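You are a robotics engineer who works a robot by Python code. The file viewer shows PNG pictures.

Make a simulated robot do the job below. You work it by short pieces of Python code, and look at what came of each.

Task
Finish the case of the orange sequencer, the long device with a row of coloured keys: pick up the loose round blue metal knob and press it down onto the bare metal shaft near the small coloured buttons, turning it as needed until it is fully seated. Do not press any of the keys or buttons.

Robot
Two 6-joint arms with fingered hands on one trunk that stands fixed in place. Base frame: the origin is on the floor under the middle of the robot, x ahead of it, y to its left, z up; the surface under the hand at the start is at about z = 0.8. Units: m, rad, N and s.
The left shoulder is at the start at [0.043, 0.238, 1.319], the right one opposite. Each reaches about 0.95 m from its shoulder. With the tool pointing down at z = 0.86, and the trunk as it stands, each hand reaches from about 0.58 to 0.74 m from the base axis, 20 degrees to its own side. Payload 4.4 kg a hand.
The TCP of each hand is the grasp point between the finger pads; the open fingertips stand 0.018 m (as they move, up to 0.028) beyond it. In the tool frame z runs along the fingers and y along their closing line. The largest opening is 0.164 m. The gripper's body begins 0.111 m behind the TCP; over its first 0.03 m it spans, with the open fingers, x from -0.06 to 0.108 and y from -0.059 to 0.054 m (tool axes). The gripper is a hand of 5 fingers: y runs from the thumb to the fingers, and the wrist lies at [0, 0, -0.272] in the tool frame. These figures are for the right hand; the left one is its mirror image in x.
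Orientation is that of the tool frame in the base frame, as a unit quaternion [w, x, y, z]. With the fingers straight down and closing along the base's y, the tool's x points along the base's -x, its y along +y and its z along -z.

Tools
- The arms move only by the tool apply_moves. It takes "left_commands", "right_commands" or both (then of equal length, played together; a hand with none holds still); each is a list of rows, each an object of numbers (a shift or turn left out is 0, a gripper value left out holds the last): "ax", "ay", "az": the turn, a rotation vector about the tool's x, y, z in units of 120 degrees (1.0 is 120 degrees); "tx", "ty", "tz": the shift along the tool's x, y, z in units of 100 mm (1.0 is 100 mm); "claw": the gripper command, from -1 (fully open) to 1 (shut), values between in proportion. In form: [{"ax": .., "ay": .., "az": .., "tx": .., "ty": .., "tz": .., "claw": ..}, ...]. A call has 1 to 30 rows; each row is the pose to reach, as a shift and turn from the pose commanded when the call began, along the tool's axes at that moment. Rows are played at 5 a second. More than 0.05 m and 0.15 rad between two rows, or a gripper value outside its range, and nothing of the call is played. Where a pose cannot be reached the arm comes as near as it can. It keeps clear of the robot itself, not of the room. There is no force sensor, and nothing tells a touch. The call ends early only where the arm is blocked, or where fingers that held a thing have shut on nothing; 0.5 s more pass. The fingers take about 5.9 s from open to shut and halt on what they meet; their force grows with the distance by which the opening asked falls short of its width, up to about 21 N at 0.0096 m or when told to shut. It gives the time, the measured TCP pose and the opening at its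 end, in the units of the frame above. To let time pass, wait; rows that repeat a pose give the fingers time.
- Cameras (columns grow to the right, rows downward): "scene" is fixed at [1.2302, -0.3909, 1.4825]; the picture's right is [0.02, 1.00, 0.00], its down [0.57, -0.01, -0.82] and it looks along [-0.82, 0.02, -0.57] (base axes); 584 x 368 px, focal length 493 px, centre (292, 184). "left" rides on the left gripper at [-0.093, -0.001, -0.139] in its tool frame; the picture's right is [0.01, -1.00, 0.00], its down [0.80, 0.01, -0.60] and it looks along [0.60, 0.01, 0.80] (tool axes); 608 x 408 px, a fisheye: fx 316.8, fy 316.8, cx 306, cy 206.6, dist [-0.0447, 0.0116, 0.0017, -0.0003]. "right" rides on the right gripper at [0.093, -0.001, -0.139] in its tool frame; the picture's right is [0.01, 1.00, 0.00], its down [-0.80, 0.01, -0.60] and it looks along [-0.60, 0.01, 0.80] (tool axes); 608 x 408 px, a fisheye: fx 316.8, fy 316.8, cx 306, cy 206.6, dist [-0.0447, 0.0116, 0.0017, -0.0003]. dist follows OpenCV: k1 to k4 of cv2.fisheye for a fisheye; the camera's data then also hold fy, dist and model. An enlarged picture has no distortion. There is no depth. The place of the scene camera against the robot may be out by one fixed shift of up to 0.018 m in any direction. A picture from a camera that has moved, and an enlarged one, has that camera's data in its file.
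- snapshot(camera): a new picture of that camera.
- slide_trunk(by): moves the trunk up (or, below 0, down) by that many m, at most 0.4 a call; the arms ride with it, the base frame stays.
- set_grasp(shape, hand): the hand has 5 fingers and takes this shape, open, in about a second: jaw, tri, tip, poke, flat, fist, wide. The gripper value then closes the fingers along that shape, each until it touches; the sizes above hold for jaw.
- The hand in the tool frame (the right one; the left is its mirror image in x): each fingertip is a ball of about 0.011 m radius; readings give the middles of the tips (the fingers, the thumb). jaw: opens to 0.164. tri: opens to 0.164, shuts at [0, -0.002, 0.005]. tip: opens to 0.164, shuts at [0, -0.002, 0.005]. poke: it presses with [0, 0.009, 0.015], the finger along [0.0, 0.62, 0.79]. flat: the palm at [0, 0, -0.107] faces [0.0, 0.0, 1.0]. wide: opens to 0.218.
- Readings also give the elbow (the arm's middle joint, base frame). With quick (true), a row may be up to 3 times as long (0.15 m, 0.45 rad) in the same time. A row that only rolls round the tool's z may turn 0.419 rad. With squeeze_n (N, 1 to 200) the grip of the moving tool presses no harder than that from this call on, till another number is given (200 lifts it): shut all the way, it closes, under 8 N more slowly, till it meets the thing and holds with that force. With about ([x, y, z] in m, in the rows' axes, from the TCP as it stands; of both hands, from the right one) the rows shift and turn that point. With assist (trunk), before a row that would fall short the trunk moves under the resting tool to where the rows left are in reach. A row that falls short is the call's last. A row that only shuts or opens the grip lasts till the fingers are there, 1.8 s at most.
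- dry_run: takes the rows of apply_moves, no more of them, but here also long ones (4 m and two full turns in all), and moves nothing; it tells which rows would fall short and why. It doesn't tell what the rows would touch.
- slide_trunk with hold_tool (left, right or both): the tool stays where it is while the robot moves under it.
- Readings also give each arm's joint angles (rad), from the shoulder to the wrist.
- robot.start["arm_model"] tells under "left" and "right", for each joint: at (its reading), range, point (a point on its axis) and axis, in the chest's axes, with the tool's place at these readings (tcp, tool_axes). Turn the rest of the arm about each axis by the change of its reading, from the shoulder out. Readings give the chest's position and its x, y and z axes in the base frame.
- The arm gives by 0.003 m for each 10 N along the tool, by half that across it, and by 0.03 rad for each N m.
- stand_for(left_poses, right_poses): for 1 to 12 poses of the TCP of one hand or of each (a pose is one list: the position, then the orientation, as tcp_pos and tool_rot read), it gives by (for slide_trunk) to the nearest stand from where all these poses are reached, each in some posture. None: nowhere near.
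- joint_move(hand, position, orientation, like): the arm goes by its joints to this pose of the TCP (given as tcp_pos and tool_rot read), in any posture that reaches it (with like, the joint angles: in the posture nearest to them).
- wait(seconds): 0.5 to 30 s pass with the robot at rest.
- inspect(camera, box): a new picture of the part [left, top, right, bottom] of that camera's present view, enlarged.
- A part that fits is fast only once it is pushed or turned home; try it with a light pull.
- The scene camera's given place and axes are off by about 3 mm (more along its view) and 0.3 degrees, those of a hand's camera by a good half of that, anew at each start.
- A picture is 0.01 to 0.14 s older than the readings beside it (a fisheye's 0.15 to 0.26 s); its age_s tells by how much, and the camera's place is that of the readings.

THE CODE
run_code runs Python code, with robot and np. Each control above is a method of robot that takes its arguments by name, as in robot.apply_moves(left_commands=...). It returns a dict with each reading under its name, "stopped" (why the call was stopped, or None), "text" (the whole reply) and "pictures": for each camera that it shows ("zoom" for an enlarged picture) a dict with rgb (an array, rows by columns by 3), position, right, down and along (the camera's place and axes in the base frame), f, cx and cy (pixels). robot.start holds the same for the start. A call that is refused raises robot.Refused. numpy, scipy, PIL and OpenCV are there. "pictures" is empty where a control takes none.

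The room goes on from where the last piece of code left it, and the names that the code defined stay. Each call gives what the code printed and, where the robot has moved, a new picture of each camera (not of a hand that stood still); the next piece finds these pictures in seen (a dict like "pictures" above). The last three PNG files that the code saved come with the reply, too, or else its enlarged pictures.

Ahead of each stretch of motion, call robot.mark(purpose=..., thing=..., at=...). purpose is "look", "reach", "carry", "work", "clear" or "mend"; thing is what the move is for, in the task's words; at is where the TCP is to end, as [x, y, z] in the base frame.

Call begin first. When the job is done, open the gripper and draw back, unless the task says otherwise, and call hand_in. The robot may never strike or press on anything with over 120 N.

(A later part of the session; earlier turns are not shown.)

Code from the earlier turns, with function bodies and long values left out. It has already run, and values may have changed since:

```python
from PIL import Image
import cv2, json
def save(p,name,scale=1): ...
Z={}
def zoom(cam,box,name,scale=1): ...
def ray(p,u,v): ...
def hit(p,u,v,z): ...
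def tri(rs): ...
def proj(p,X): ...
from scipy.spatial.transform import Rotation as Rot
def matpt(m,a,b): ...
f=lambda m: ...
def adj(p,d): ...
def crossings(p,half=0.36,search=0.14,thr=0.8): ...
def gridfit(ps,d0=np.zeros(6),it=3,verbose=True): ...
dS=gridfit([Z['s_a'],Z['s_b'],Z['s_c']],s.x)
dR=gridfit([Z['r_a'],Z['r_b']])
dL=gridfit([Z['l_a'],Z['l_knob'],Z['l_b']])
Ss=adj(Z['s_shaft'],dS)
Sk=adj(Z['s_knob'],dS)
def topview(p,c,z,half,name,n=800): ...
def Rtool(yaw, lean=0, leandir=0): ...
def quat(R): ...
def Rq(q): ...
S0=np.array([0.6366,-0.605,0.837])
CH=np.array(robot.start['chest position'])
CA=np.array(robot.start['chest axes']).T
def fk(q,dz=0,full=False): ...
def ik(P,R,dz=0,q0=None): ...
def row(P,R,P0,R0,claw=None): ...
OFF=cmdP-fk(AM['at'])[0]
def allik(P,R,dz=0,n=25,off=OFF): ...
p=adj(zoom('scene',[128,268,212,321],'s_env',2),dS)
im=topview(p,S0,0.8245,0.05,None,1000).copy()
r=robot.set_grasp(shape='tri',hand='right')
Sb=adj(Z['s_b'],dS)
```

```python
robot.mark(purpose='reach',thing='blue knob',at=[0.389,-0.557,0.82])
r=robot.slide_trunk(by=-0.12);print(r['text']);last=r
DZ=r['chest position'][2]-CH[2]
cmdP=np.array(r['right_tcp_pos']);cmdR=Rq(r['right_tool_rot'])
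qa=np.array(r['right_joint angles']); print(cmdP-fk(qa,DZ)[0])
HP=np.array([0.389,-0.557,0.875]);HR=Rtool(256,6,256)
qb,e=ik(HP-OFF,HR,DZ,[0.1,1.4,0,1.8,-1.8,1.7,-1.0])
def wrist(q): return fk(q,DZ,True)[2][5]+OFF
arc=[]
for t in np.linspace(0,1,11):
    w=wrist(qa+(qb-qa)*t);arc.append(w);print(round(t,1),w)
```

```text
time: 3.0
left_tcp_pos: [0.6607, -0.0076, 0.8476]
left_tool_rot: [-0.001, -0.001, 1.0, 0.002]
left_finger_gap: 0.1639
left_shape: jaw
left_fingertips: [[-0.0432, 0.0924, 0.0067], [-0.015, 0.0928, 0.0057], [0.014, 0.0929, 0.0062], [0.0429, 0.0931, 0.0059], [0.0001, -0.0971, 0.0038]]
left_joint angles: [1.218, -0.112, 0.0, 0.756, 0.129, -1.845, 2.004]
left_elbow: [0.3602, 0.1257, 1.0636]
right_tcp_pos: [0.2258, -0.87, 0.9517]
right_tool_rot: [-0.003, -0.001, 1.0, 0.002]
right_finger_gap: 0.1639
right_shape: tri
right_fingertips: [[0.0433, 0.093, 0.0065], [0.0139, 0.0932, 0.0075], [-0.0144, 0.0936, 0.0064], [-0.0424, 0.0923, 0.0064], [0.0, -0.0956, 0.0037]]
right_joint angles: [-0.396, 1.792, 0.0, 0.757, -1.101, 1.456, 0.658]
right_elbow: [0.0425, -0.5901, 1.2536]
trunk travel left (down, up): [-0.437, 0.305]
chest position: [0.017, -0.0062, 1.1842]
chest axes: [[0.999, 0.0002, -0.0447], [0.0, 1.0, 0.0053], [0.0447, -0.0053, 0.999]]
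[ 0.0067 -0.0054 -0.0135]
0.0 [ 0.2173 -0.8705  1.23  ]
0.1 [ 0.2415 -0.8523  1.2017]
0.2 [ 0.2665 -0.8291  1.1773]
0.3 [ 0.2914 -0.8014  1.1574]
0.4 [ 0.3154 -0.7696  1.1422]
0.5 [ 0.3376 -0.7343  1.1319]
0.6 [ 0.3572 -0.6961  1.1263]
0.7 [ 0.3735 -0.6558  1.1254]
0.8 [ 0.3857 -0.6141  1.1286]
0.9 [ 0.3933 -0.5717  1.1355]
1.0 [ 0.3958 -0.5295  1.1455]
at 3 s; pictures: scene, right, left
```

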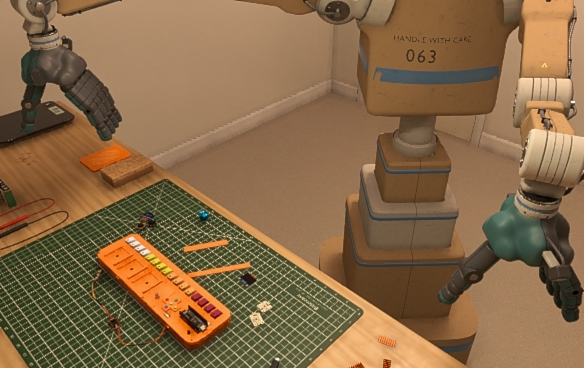

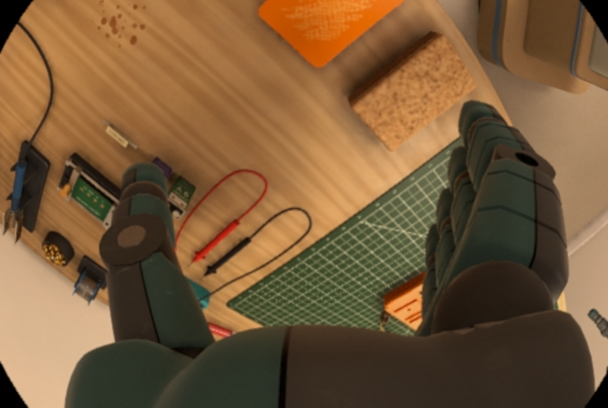

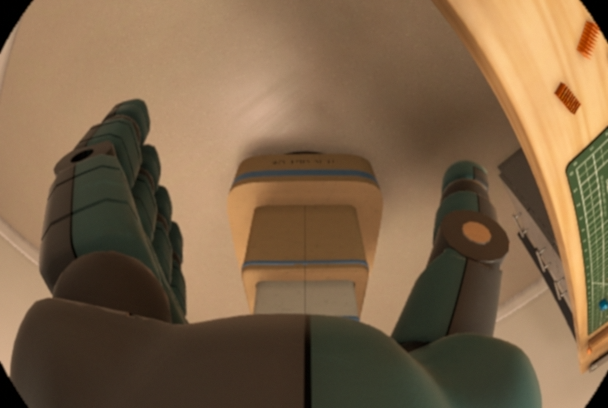

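```python
def setchest(r):
    global CH,CA
    CH=np.array(r['chest position']); CA=np.array(r['chest axes']).T
setchest(last)
def claw(g): return 1-2*g/0.164
def show(r):
    print('t',r['time'],'stopped',r['stopped'],'\n P',r['right_tcp_pos'],'cmd',cmdP,'\n rot err deg',np.degrees(Rot.from_matrix(Rq(r['right_tool_rot'])@cmdR.T).as_rotvec()).round(2),'gap',r['right_finger_gap'],'\n tips',r['right_fingertips'],'\n q',r['right_joint angles'],'chest',r['chest position'])
    ex=[l for l in r['text'].split('\n') if not l.startswith(('time','left_','right_','trunk travel','chest'))]
    if ex: print(ex)
def go(way,dry=False,**kw):
    global cmdP,cmdR,last
    rows=[row(P,R,cmdP,cmdR,c) for P,R,c in way]
    if dry:
        t=robot.dry_run(right_commands=rows)['text'];print(t);return 'fall short' not in t
    r=robot.apply_moves(right_commands=rows,**kw); cmdP,cmdR=np.array(way[-1][0]),way[-1][1]; last=r; setchest(r); show(r); return r
from scipy.interpolate import CubicSpline
A=np.array(arc); tt=np.linspace(0,1,11)
A=A+np.outer(1-tt,cmdP-A[0])+np.outer(tt,HP-A[-1]); A[:,2]=np.interp(tt,[0,0.4,1],[cmdP[2],0.905,0.875]); arcS=CubicSpline(tt,A)
way=[(arcS(0.35*k/9),Rtool(90+35*k/9),-1+0.6*k/9) for k in range(1,10)]
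if go(way,dry=True): go(way)
```

```text
every row is in reach
right fingertips at the last pose, as now bent (base frame): [[0.216, -0.74, 0.904], [0.239, -0.723, 0.904], [0.262, -0.707, 0.904], [0.286, -0.69, 0.904], [0.359, -0.87, 0.909]]
t 5.3 stopped None 
 P [0.3077, -0.7934, 0.9077] cmd [ 0.3067 -0.7953  0.9103] 
 rot err deg [-0.25  0.04 -0.09] gap 0.1174 
 tips [[0.0424, 0.0686, 0.0069], [0.0143, 0.0691, 0.0066], [-0.0143, 0.0691, 0.0071], [-0.0434, 0.0688, 0.0074], [-0.0001, -0.0732, 0.0033]] 
 q [-0.318, 1.766, 0.0, 1.11, -1.234, 1.347, 0.403] chest [0.0182, -0.0058, 1.1837]
["right joints allow a turn about the tool's z of: [2.618, -3.316]"]
at 5 s; pictures: scene, right
```

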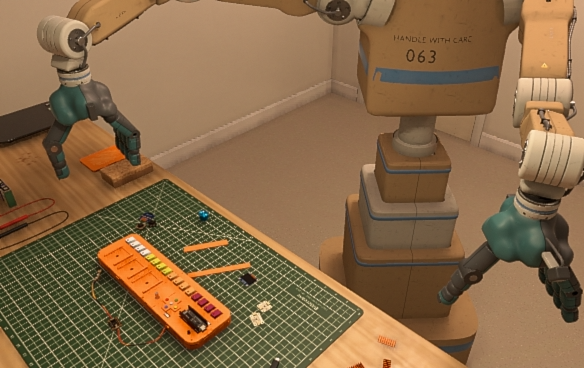

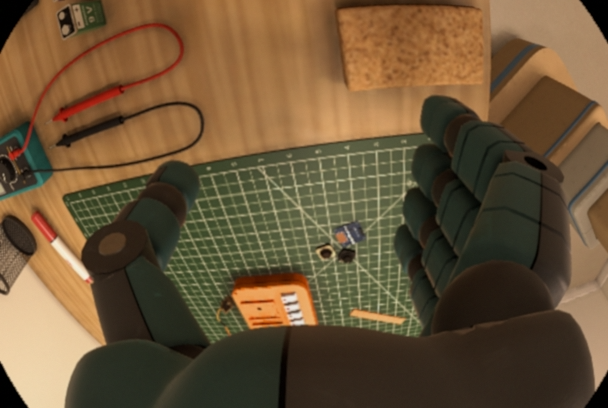

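```python
YP=261.5;LEAN=6
HP2=np.array([0.389,-0.557,0.852])
N=22;way=[]
for k in range(1,N+1):
    s=k/N; e=1-(1-s)**1.6
    P=arcS(0.35+0.65*e)+(HP2-HP)*s**3
    y=125+(YP-125)*min(1,k/19)
    way.append((P,Rtool(y,LEAN*s**1.5,YP),min(claw(0.04),-0.4+0.062*k)))
if go(way,dry=True): go(way)
```

```text
every row is in reach
right fingertips at the last pose, as now bent (base frame): [[0.419, -0.628, 0.853], [0.391, -0.624, 0.853], [0.363, -0.62, 0.853], [0.334, -0.616, 0.853], [0.398, -0.482, 0.84]]
t 11.0 stopped None 
 P [0.3863, -0.553, 0.8536] cmd [ 0.389 -0.557  0.852] 
 rot err deg [-0.34 -0.21 -0.33] gap 0.04 
 tips [[0.0431, 0.0317, 0.0074], [0.0141, 0.031, 0.0073], [-0.0151, 0.0308, 0.0068], [-0.0429, 0.0316, 0.0068], [-0.001, -0.0358, 0.0024]] 
 q [0.024, 1.393, 0.0, 1.881, -1.854, 1.649, -1.11] chest [0.0179, -0.0069, 1.183]
["right joints allow a turn about the tool's z of: [4.014, -1.745]"]
at 11 s; pictures: scene, right
```

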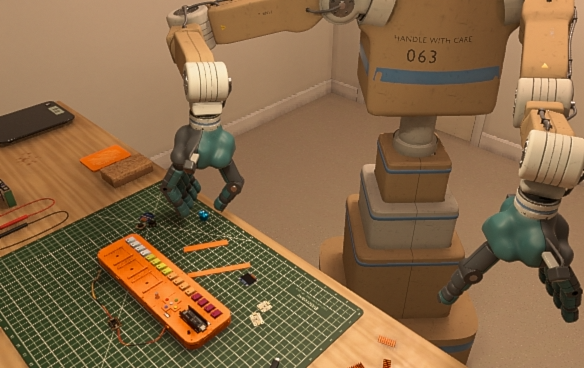

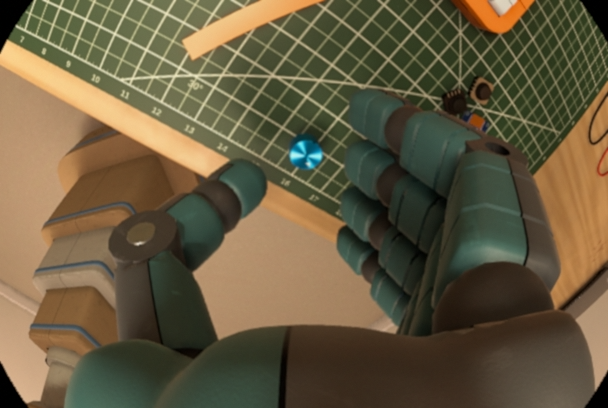

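```python
def zoom(cam,box,name,scale=1,sv=True):
    r=robot.inspect(camera=cam,box=[int(round(b)) for b in box]); p=r['pictures']['zoom']; Z[name]=p
    if sv: save(p,name+'.png',scale)
    return p
def camtool(p,r):
    R=Rq(r['right_tool_rot']);P=np.array(r['right_tcp_pos'])
    return R.T@(p['position']-P), R.T@np.array([p['right'],p['down'],p['along']]).T
g1=zoom('right',[130,0,470,200],'h1_g',2,False)
d1=gridfit([g1],dR*0)
print(camtool(g1,last));print(camtool(adj(g1,d1),last));print(camtool(adj(Z['r_a'],dR),robot.start))
k1=zoom('right',[256,103,356,203],'h1_k',2)
f1=zoom('right',[200,70,420,290],'h1_f',2)
s1=zoom('scene',[155,168,251,228],'h1_s',2)
```

```text
n [20] rms 0.176 d mm/mrad [-0.42  0.38 -0.74 -0.52 -1.4   0.81]
(array([ 0.0934, -0.0021, -0.1362]), array([[ 0.0141, -0.8014, -0.5979],
       [ 0.9999,  0.0106,  0.0092],
       [-0.001 , -0.5979,  0.8015]]))
(array([ 0.0929, -0.0025, -0.1355]), array([[ 0.0147, -0.8024, -0.5967],
       [ 0.9999,  0.011 ,  0.0098],
       [-0.0013, -0.5967,  0.8024]]))
(array([ 0.094 ,  0.0005, -0.1375]), array([[ 0.0168, -0.7988, -0.6013],
       [ 0.9999,  0.0147,  0.0085],
       [ 0.002 , -0.6014,  0.799 ]]))
at 11 s; pictures: h1_k.png, h1_f.png, h1_s.png
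```

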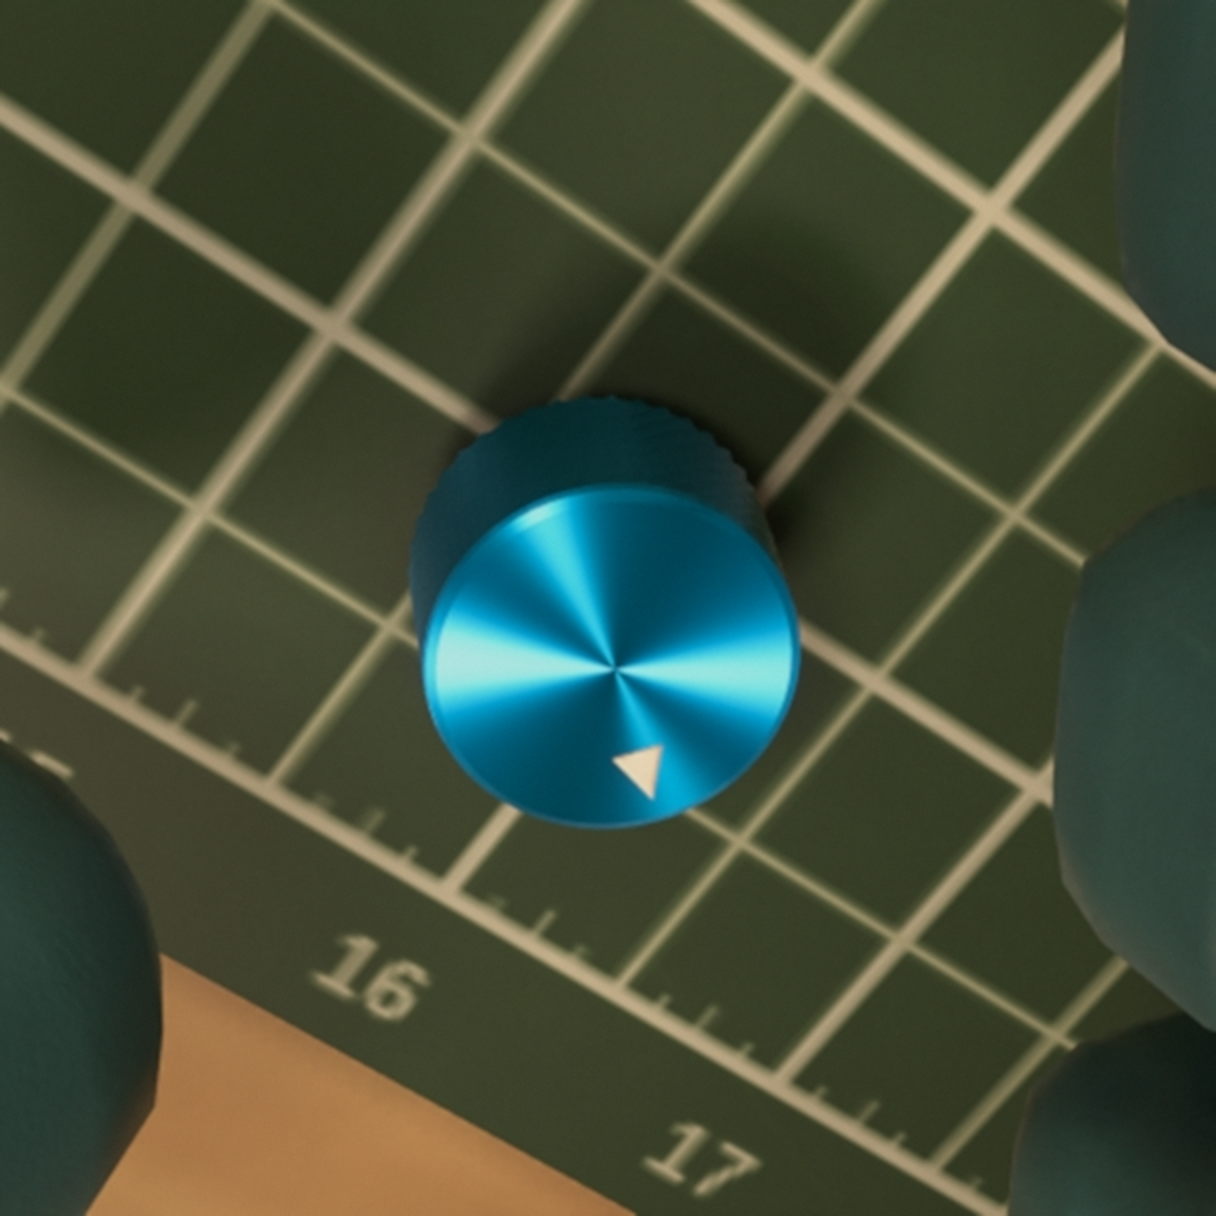

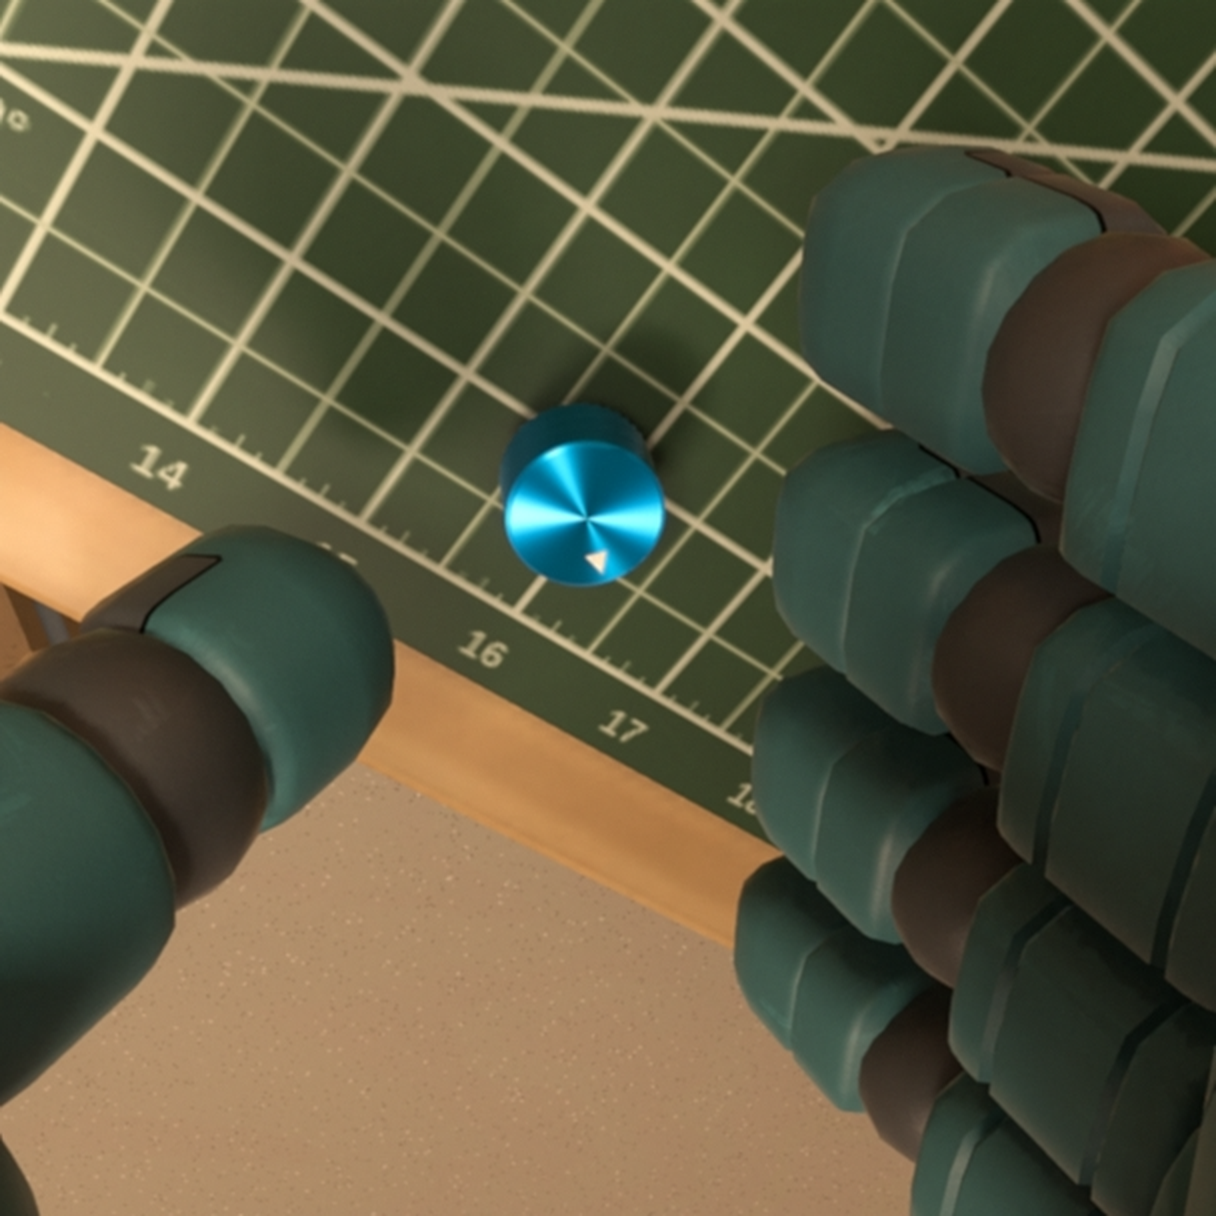

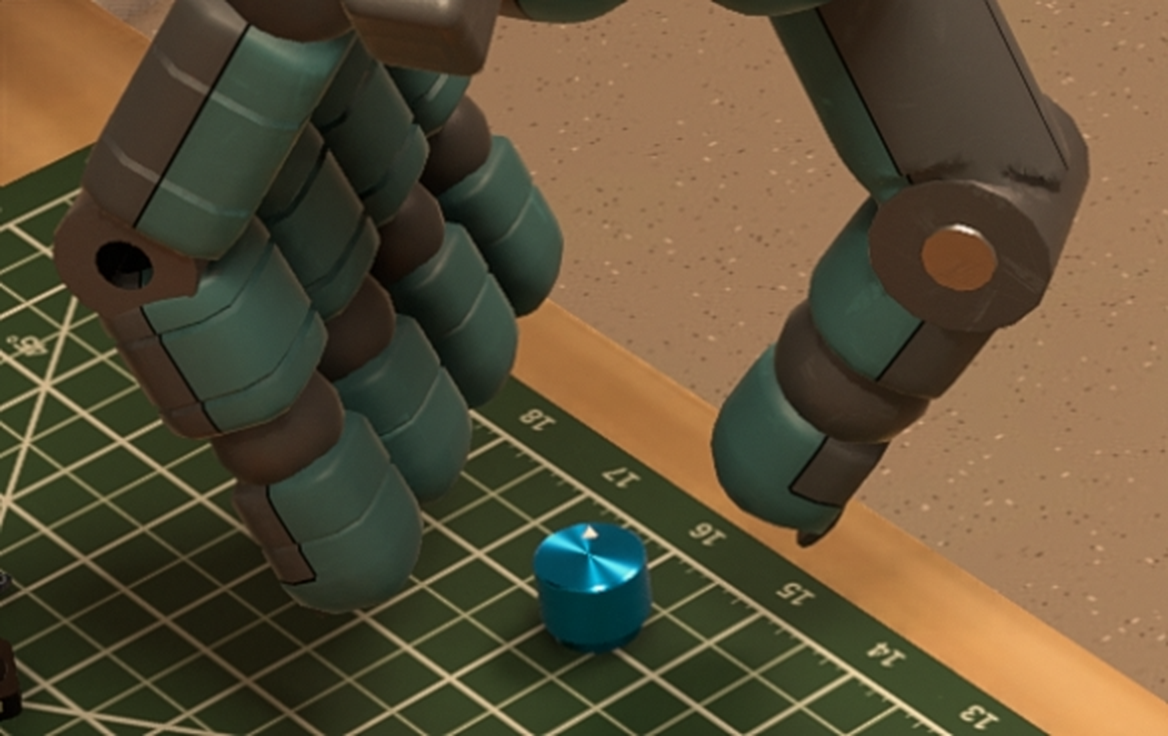

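```python
S1=adj(s1,dS);K1=adj(k1,d1);F1=adj(f1,d1)
Kt,e=tri([ray(Sk,566/2,316/2),ray(K1,615/2,669/2)]);print(Kt,e)
pt=hit(K1,653/2,800/2,Kt[2])-Kt;print(np.degrees(np.arctan2(pt[1],pt[0]))%360,np.linalg.norm(pt))
P=np.array(last['right_tcp_pos']);R=Rq(last['right_tool_rot'])
def hitplane(p,u,v,P0,n):
    o,d=ray(p,u,v);return o+d*((P0-o)@n)/(d@n)
X=hitplane(S1,806/2,545/2,P,R[:,0]);print('nail',X,R.T@(X-P))
def drawballs(p,P,R,tips,name):
    im=cv2.resize(np.asarray(p['rgb']).astype(np.uint8),None,fx=2,fy=2,interpolation=cv2.INTER_CUBIC)
    for i,t in enumerate(tips):
        X=P+R@np.array(t);c=proj(p,X)*2;rad=(0.0145 if i==4 else 0.0115)*p['f']*2/((X-p['position'])@p['along'])
        cv2.circle(im,(int(c[0]),int(c[1])),int(rad),(255,255,0),1)
    Image.fromarray(im).save(name)
drawballs(S1,P,R,last['right_fingertips'],'a.png');drawballs(F1,P,R,last['right_fingertips'],'b.png')
for t in last['right_fingertips']: print(P+R@np.array(t))
```

```text
[ 0.3894 -0.5569  0.8175] [np.float64(1.0801602268379195e-05), np.float64(1.0801602268760902e-05)]
186.6390209923825 0.008206849063535051
nail [ 0.3919 -0.5178  0.821 ] [ 0.     -0.039   0.0285]
[ 0.4239 -0.5916  0.8499]
[ 0.3954 -0.5864  0.8498]
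[ 0.3666 -0.5817  0.8502]
[ 0.339  -0.5782  0.8501]
[ 0.3908 -0.5179  0.8473]
at 11 s; pictures: a.png, b.png
```

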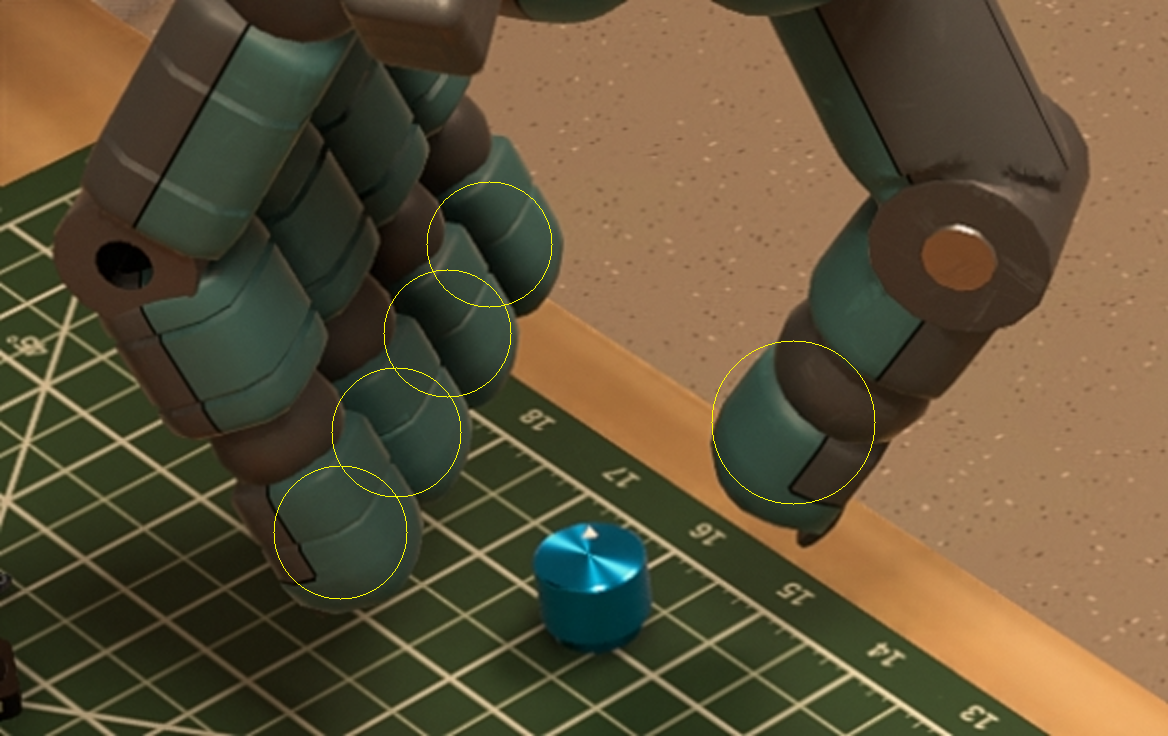

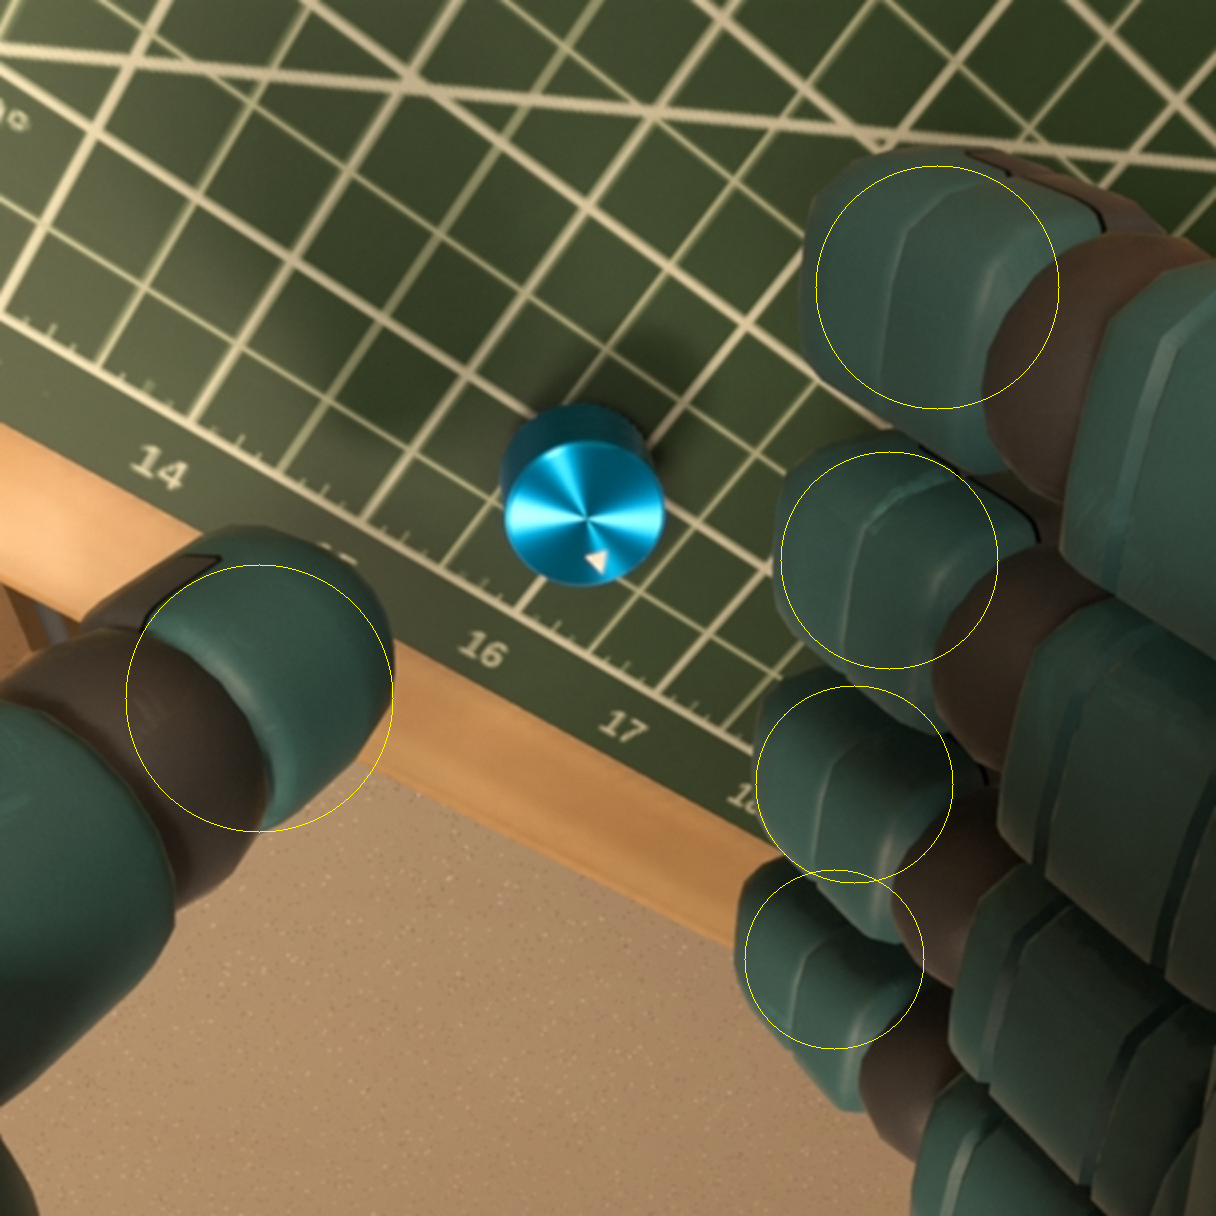

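```python
Sh=adj(Z['s_hand'],dS);P0=np.array([0.2271,-0.8699,1.0703]);R0=Rq([-0.003,-0.001,1,0.003])
drawballs(Sh,P0,R0,robot.start['right_fingertips'],'a.png')
for uv,x in [((25,601),0),((19,588),0),((85,616),0),((724,659),0.043),((733,638),0.043),((680,669),0.043)]:
    print(uv,R0.T@(hitplane(Sh,uv[0]/2,uv[1]/2,P0+R0[:,0]*x,R0[:,0])-P0))
s2=zoom('scene',[200,192,240,217],'h1_s2',2)
l2=zoom('left',[580,280,608,330],'h1_l',2)
```

```text
(25, 601) [-0.     -0.1129  0.0138]
(19, 588) [-0.     -0.1133  0.0097]
(85, 616) [-0.     -0.097   0.0188]
(724, 659) [0.043  0.0701 0.0547]
(733, 638) [0.043  0.0745 0.0477]
(680, 669) [0.043  0.0557 0.0578]
at 11 s; pictures: a.png, h1_s2.png, h1_l.png
```

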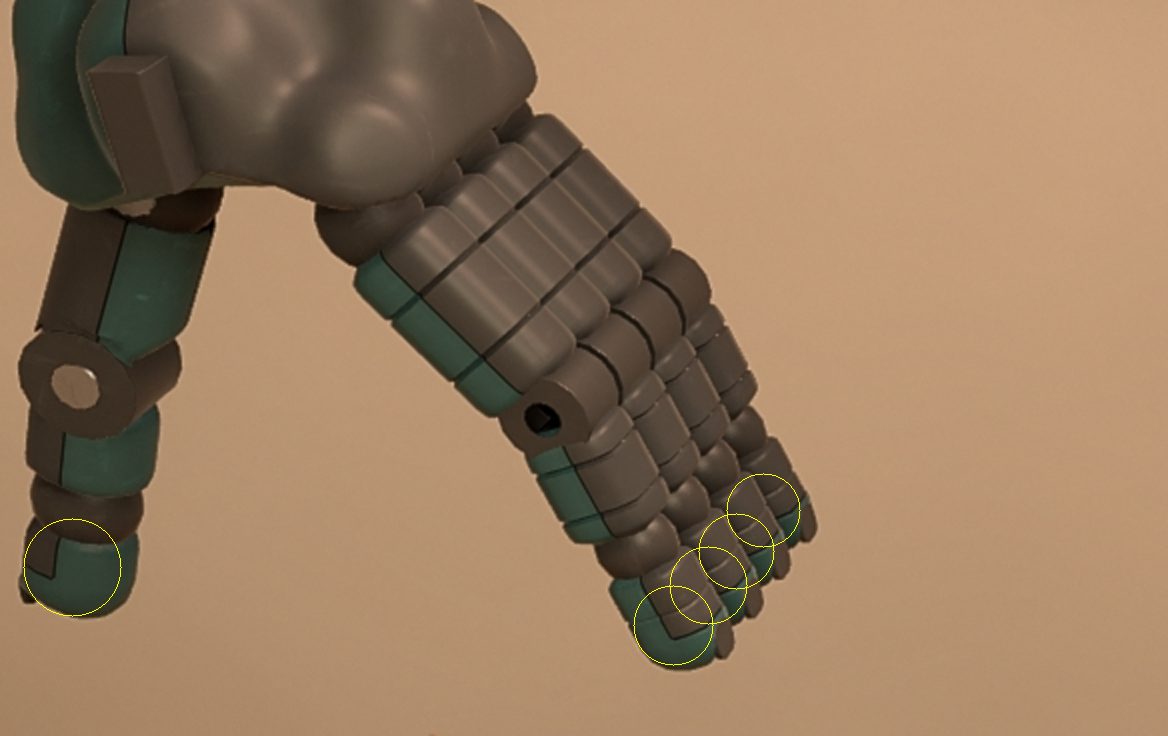

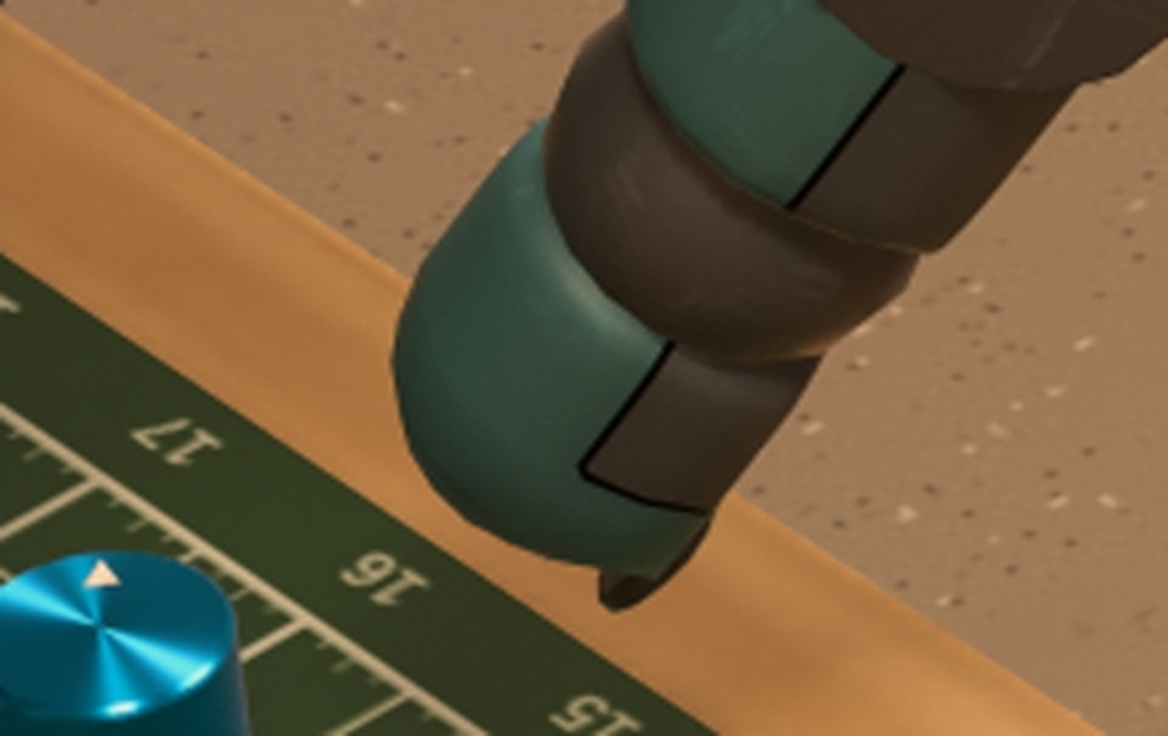

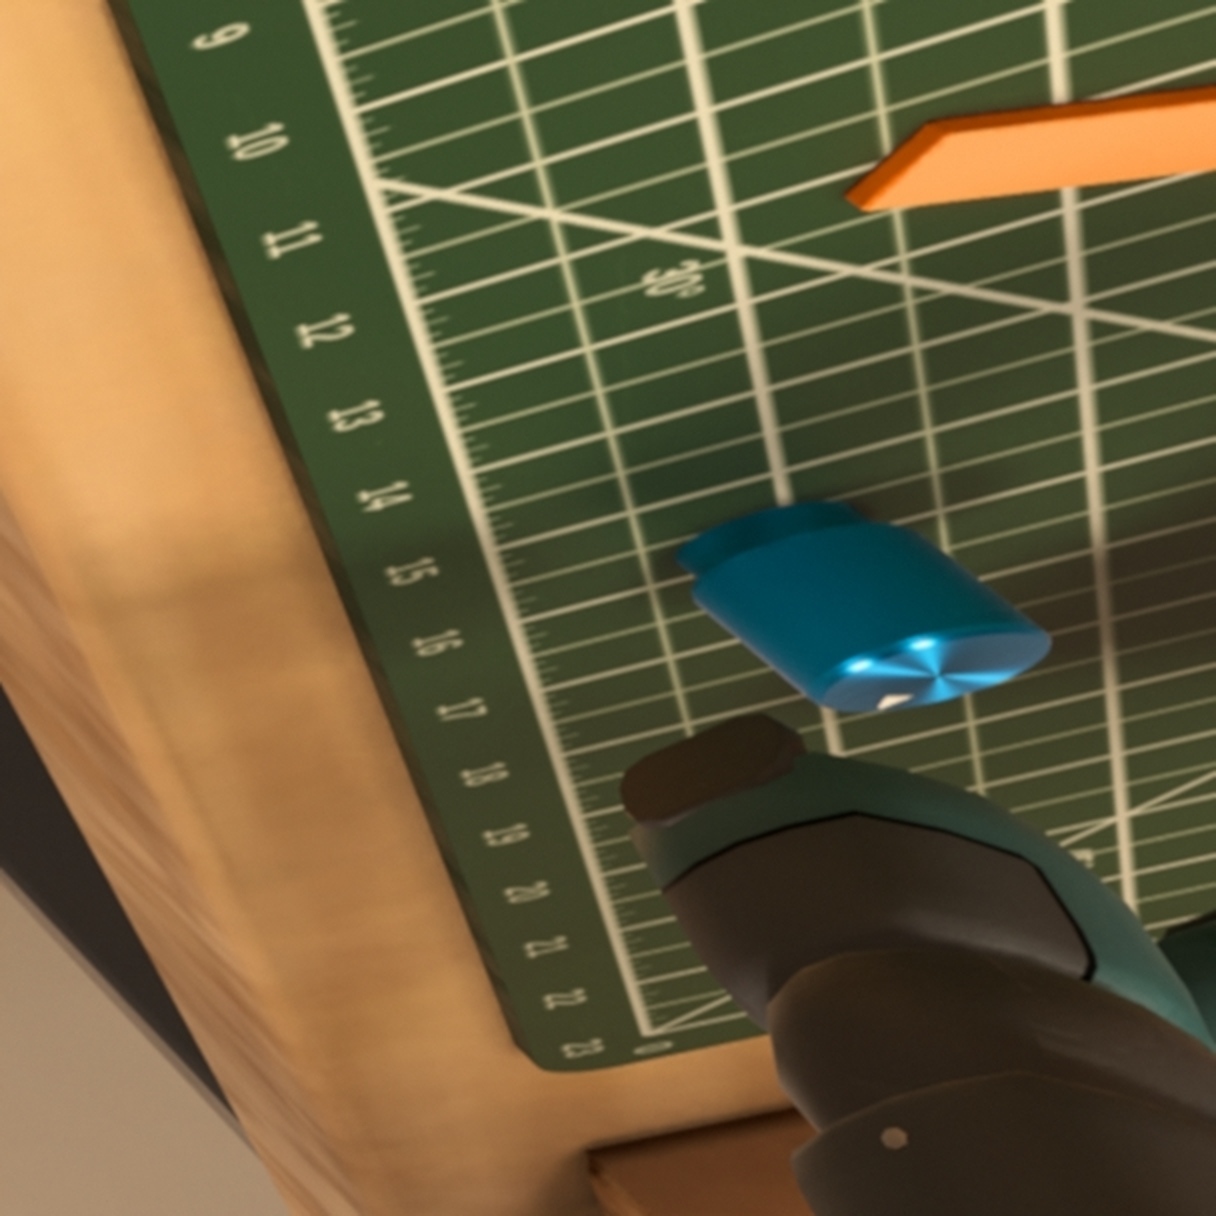

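```python
la=zoom('left',[570,150,608,260],'h1_la',2,False);lb=zoom('left',[570,230,608,330],'h1_lb',2,False)
dL2=gridfit([la,lb],dL)
L2=adj(l2,dL2);S2=adj(s2,dS)
print('knob',tri([ray(Sk,283,158),ray(L2,937/2,678/2)]))
for n,a,b in [('nail corner',(617,609),(763,715)),('panel corner',(583,468),(1092,968))]:
    X,e=tri([ray(S2,a[0]/2,a[1]/2),ray(L2,b[0]/2,b[1]/2)]);print(n,X,e,R.T@(X-P))
X,e=tri([ray(S2,583/2,468/2),ray(F1,219/2,557/2),ray(L2,1092/2,968/2)]);print(X,e,R.T@(X-P))
X,e=tri([ray(S2,391/2,360/2),ray(F1,394/2,660/2)]);print('apex',X,e,R.T@(X-P))
X=hitplane(S2,391/2,360/2,P,R[:,0]);print('apex',X,R.T@(X-P))
```

```text
n [4, 15] rms 0.11 d mm/mrad [-0.66 -1.66 -0.28  0.62 -0.53 -2.73]
knob (array([ 0.3891, -0.557 ,  0.8174]), [np.float64(0.00013343449330246692), np.float64(0.0001334344933023526)])
nail corner [ 0.3998 -0.5168  0.8265] [np.float64(0.00011475500801646977), np.float64(0.00011475500801637929)] [ 0.0077 -0.0406  0.0228]
panel corner [ 0.4063 -0.5157  0.8499] [np.float64(0.004265999724381042), np.float64(0.0042659997243809904)] [ 0.0141 -0.0401 -0.0006]
[ 0.4069 -0.5169  0.8491] [np.float64(0.0032352133668297894), np.float64(0.0026635540339210563), np.float64(0.005451601572226284)] [ 0.0148 -0.0391  0.0003]
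apex [ 0.3898 -0.5328  0.8425] [np.float64(0.000336471801606859), np.float64(0.00033647180160680825)] [ 0.0003 -0.0216  0.0088]
apex [ 0.3894 -0.5331  0.842 ] [ 0.     -0.0213  0.0094]
at 11 s; pictures: 082_zoom.png, 083_zoom.png
```

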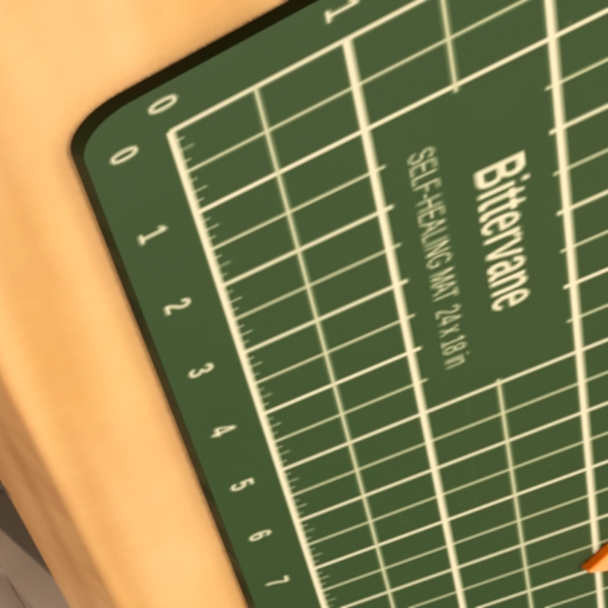

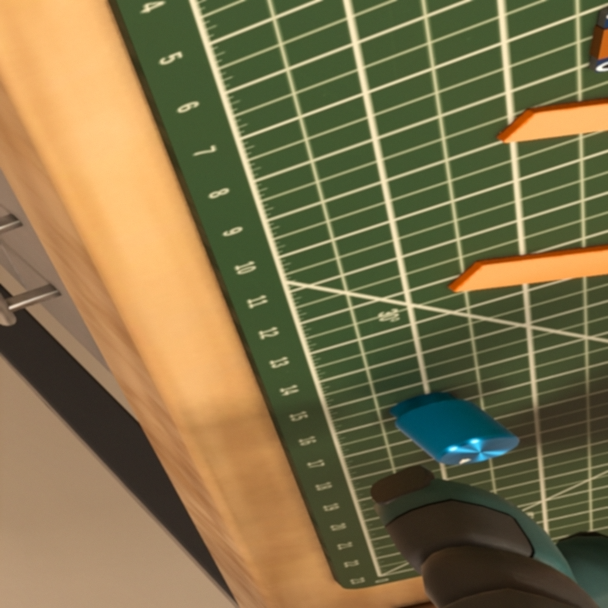

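```python
setchest(last);print('off',np.array(last['right_tcp_pos'])-fk(last['right_joint angles'])[0],CA.T)
print(np.degrees(Rot.from_matrix(R@fk(last['right_joint angles'])[1].T).as_rotvec()))
CH_,CA_=CH.copy(),CA.copy()
OFF=np.array([0.0067,-0.0054,-0.0135])
for dz in (0,-0.05,-0.1,-0.15):
    CH=CH_+[-0.066*dz,0,dz];CA=Rot.from_rotvec([0,-0.2525*dz,0]).as_matrix()@CA_
    for lean in (0,1,2,3):
        out=[]
        for z in (0.875,0.845):
            q,e=ik(np.array([0.6366,-0.605,z])-OFF,Rtool(303,lean,303),0,[1,0.8,0,0.6,-2.6,1.6,-2.4]);out.append((q.round(2),round(e,4)))
        print(dz,lean,*out)
CH,CA=CH_,CA_
cmdP=np.array(last['right_tcp_pos']);cmdR=Rq(last['right_tool_rot'])
for lean in (0,1,2,3):
    go([([0.6366,-0.605,0.875],Rtool(303,lean,303),None),([0.6366,-0.605,0.845],Rtool(303,lean,303),None)],dry=True)
```

```text
off [ 0.0042 -0.0029 -0.0042] [[ 0.999   0.0002 -0.0457]
 [ 0.      1.      0.0041]
 [ 0.0457 -0.0041  0.9989]]
[ 0.4132  0.3871 -0.0253]
0 0 (array([ 1.27,  0.83,  0.  ,  0.18, -2.71,  1.6 , -2.67]), np.float64(0.0001)) (array([ 1.22,  0.81,  0.  ,  0.18, -2.69,  1.55, -2.67]), np.float64(0.0019))
0 1 (array([ 1.15,  0.83,  0.  ,  0.39, -2.66,  1.68, -2.61]), np.float64(0.0)) (array([ 1.15,  0.81,  0.  ,  0.32, -2.66,  1.61, -2.62]), np.float64(0.0))
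0 2 (array([ 1.1 ,  0.83,  0.  ,  0.49, -2.64,  1.71, -2.58]), np.float64(0.0)) (array([ 1.09,  0.81,  0.  ,  0.44, -2.64,  1.64, -2.59]), np.float64(0.0))
0 3 (array([ 1.07,  0.84,  0.  ,  0.56, -2.63,  1.73, -2.55]), np.float64(0.0)) (array([ 1.05,  0.81,  0.  ,  0.52, -2.63,  1.66, -2.56]), np.float64(0.0))
-0.05 0 (array([ 1.24,  0.87,  0.  ,  0.38, -2.67,  1.77, -2.62]), np.float64(0.0)) (array([ 1.2 ,  0.85,  0.  ,  0.38, -2.66,  1.72, -2.62]), np.float64(0.0))
-0.05 1 (array([ 1.19,  0.87,  0.  ,  0.48, -2.65,  1.8 , -2.59]), np.float64(0.0)) (array([ 1.15,  0.85,  0.  ,  0.48, -2.64,  1.75, -2.58]), np.float64(0.0))
-0.05 2 (array([ 1.15,  0.87,  0.  ,  0.55, -2.63,  1.81, -2.56]), np.float64(0.0)) (array([ 1.11,  0.86,  0.  ,  0.55, -2.62,  1.77, -2.56]), np.float64(0.0))
-0.05 3 (array([ 1.12,  0.87,  0.  ,  0.61, -2.62,  1.83, -2.54]), np.float64(0.0)) (array([ 1.08,  0.86,  0.  ,  0.61, -2.61,  1.78, -2.54]), np.float64(0.0))
-0.1 0 (array([ 1.32,  0.9 ,  0.  ,  0.4 , -2.7 ,  1.85, -2.62]), np.float64(0.0)) (array([ 1.25,  0.89,  0.  ,  0.44, -2.66,  1.83, -2.61]), np.float64(0.0))
-0.1 1 (array([ 1.27,  0.9 ,  0.  ,  0.49, -2.67,  1.88, -2.59]), np.float64(0.0)) (array([ 1.21,  0.89,  0.  ,  0.52, -2.64,  1.85, -2.58]), np.float64(0.0))
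-0.1 2 (array([ 1.23,  0.91,  0.  ,  0.56, -2.65,  1.89, -2.57]), np.float64(0.0)) (array([ 1.17,  0.89,  0.  ,  0.59, -2.62,  1.86, -2.56]), np.float64(0.0))
-0.1 3 (array([ 1.2 ,  0.91,  0.  ,  0.62, -2.64,  1.91, -2.55]), np.float64(0.0)) (array([ 1.14,  0.9 ,  0.  ,  0.64, -2.61,  1.87, -2.54]), np.float64(0.0))
-0.15 0 (array([ 1.47,  0.92,  0.  ,  0.29, -2.78,  1.87, -2.66]), np.float64(0.0)) (array([ 1.35,  0.92,  0.  ,  0.42, -2.7 ,  1.89, -2.62]), np.float64(0.0))
-0.15 1 (array([ 1.4 ,  0.93,  0.  ,  0.42, -2.73,  1.92, -2.63]), np.float64(0.0)) (array([ 1.3 ,  0.92,  0.  ,  0.5 , -2.67,  1.92, -2.59]), np.float64(0.0))
-0.15 2 (array([ 1.35,  0.93,  0.  ,  0.51, -2.7 ,  1.95, -2.6 ]), np.float64(0.0)) (array([ 1.27,  0.92,  0.  ,  0.57, -2.66,  1.93, -2.57]), np.float64(0.0))
-0.15 3 (array([ 1.32,  0.93,  0.  ,  0.57, -2.68,  1.96, -2.58]), np.float64(0.0)) (array([ 1.24,  0.93,  0.  ,  0.63, -2.64,  1.94, -2.55]), np.float64(0.0))
right hand would fall short: row 1, 2 (row 1: the arm is stretched; short by 0.007 m and 0.017 rad; the last pose is in reach with the trunk moved by -0.05 m; with assist the robot looks for a place from which the rows are in reach)
right fingertips at the last pose, as now bent (base frame): [[0.691, -0.607, 0.838], [0.666, -0.623, 0.838], [0.643, -0.638, 0.838], [0.619, -0.654, 0.838], [0.619, -0.575, 0.842]]
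right hand would fall short: row 2 (row 2: the arm is stretched; short by 0.02 m and 0.0 rad; the last pose is in reach with the trunk moved by -0.05 m; with assist the robot looks for a place from which the rows are in reach)
right fingertips at the last pose, as now bent (base frame): [[0.691, -0.607, 0.839], [0.667, -0.623, 0.839], [0.643, -0.638, 0.839], [0.619, -0.654, 0.838], [0.619, -0.575, 0.841]]
right hand would fall short: row 2 (row 2: the arm is stretched; short by 0.008 m and 0.0 rad; another posture of the arm reaches the last pose; with assist the robot looks for a place from which the rows are in reach)
right fingertips at the last pose, as now bent (base frame): [[0.691, -0.607, 0.839], [0.667, -0.623, 0.839], [0.643, -0.638, 0.839], [0.619, -0.654, 0.839], [0.619, -0.575, 0.841]]
every row is in reach
right fingertips at the last pose, as now bent (base frame): [[0.691, -0.607, 0.84], [0.667, -0.623, 0.84], [0.643, -0.638, 0.84], [0.619, -0.654, 0.84], [0.619, -0.575, 0.84]]
at 11 s; pictures: scene
```

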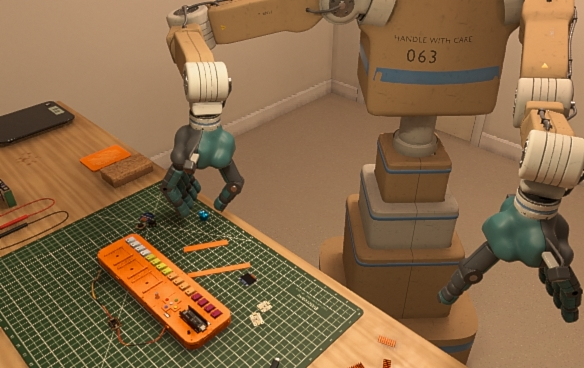

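```python
r=robot.snapshot(camera='right');print(r['text']);print(r.keys())
p=r['pictures']['right']
CT=np.array([0.093,-0.001,-0.139])
print(camtool(p,last)); print(camtool(robot.start['pictures']['right'],robot.start)); print(camtool(last['pictures']['right'],last) if 'right' in last['pictures'] else None)
```

```text
taken
dict_keys(['stopped', 'text', 'taken', 'pictures'])
(array([ 0.0934, -0.0021, -0.1362]), array([[ 0.0141, -0.8014, -0.5979],
       [ 0.9999,  0.0106,  0.0092],
       [-0.001 , -0.5979,  0.8015]]))
(array([ 0.0949, -0.0002, -0.1396]), array([[ 0.0136, -0.7999, -0.6   ],
       [ 0.9999,  0.0116,  0.0071],
       [ 0.0012, -0.6   ,  0.8   ]]))
None
at 11 s; pictures: none, as the robot has not moved
```

```python
B=np.array([[0.014,0.9999,0],[-0.8,0.011,-0.6],[-0.6,0.008,0.8]]).T;U,_,Vt=np.linalg.svd(B);RCT=U@Vt
def toolfrom(p):
    p=adj(p,np.zeros(6));R=np.array([p['right'],p['down'],p['along']]).T@RCT.T; return p['position']-R@CT,R
def desc(R):
    y=R[:,1];x=R[:,0]
    return 'yaw %.2f fingers-up %.2f index-up %.2f'%(np.degrees(np.arctan2(y[1],y[0]))%360,np.degrees(np.arcsin(y[2])),np.degrees(np.arcsin(x[2])))
Pn,Rn=toolfrom(p);print(Pn,desc(Rn))
P,R=toolfrom(F1);print(P,desc(R))
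print('nail',R.T@(np.array([0.3998,-0.5168,0.8265])-P),'apex',R.T@(np.array([0.3896,-0.533,0.8423])-P),'knob',R.T@(Kt-P))
for i,(a,b) in enumerate([((422,528),(800,290)),((470,440),(773,545)),((517,335),(753,760)),((563,245),(735,940))]):
    X,e=tri([ray(S1,a[0]/2,a[1]/2),ray(F1,b[0]/2,b[1]/2)]);x=[0.043,0.0143,-0.0143,-0.043][i]
    print(R.T@(X-P),round(e[0],4),R.T@(hitplane(S1,a[0]/2,a[1]/2,P+R[:,0]*x,R[:,0])-P),R.T@(hitplane(F1,b[0]/2,b[1]/2,P+R[:,0]*x,R[:,0])-P))
drawballs(S1,P,R,last['right_fingertips'],'a.png');drawballs(F1,P,R,last['right_fingertips'],'b.png')
```

```text
[ 0.3871 -0.5525  0.8505] yaw 261.16 fingers-up 6.36 index-up 0.40
[ 0.3869 -0.5523  0.8496] yaw 261.20 fingers-up 6.38 index-up 0.48
nail [ 0.0071 -0.0394  0.0189] apex [-0.0003 -0.0202  0.0051] knob [0.0029 0.0006 0.0325]
[ 0.0438  0.0188 -0.0012] 0.0005 [ 0.043   0.0185 -0.0007] [0.043  0.0197 0.0013]
[ 0.017   0.0187 -0.0001] 0.0006 [0.0143 0.0189 0.0019] [0.0143 0.0201 0.0053]
[-0.0057  0.0175 -0.0066] 0.0011 [-0.0143  0.0189 -0.0004] [-0.0143  0.0203  0.0057]
[-0.0316  0.0171 -0.0078] 0.0016 [-0.043   0.0189 -0.0003] [-0.043   0.0203  0.0057]
at 11 s; pictures: a.png, b.png
```

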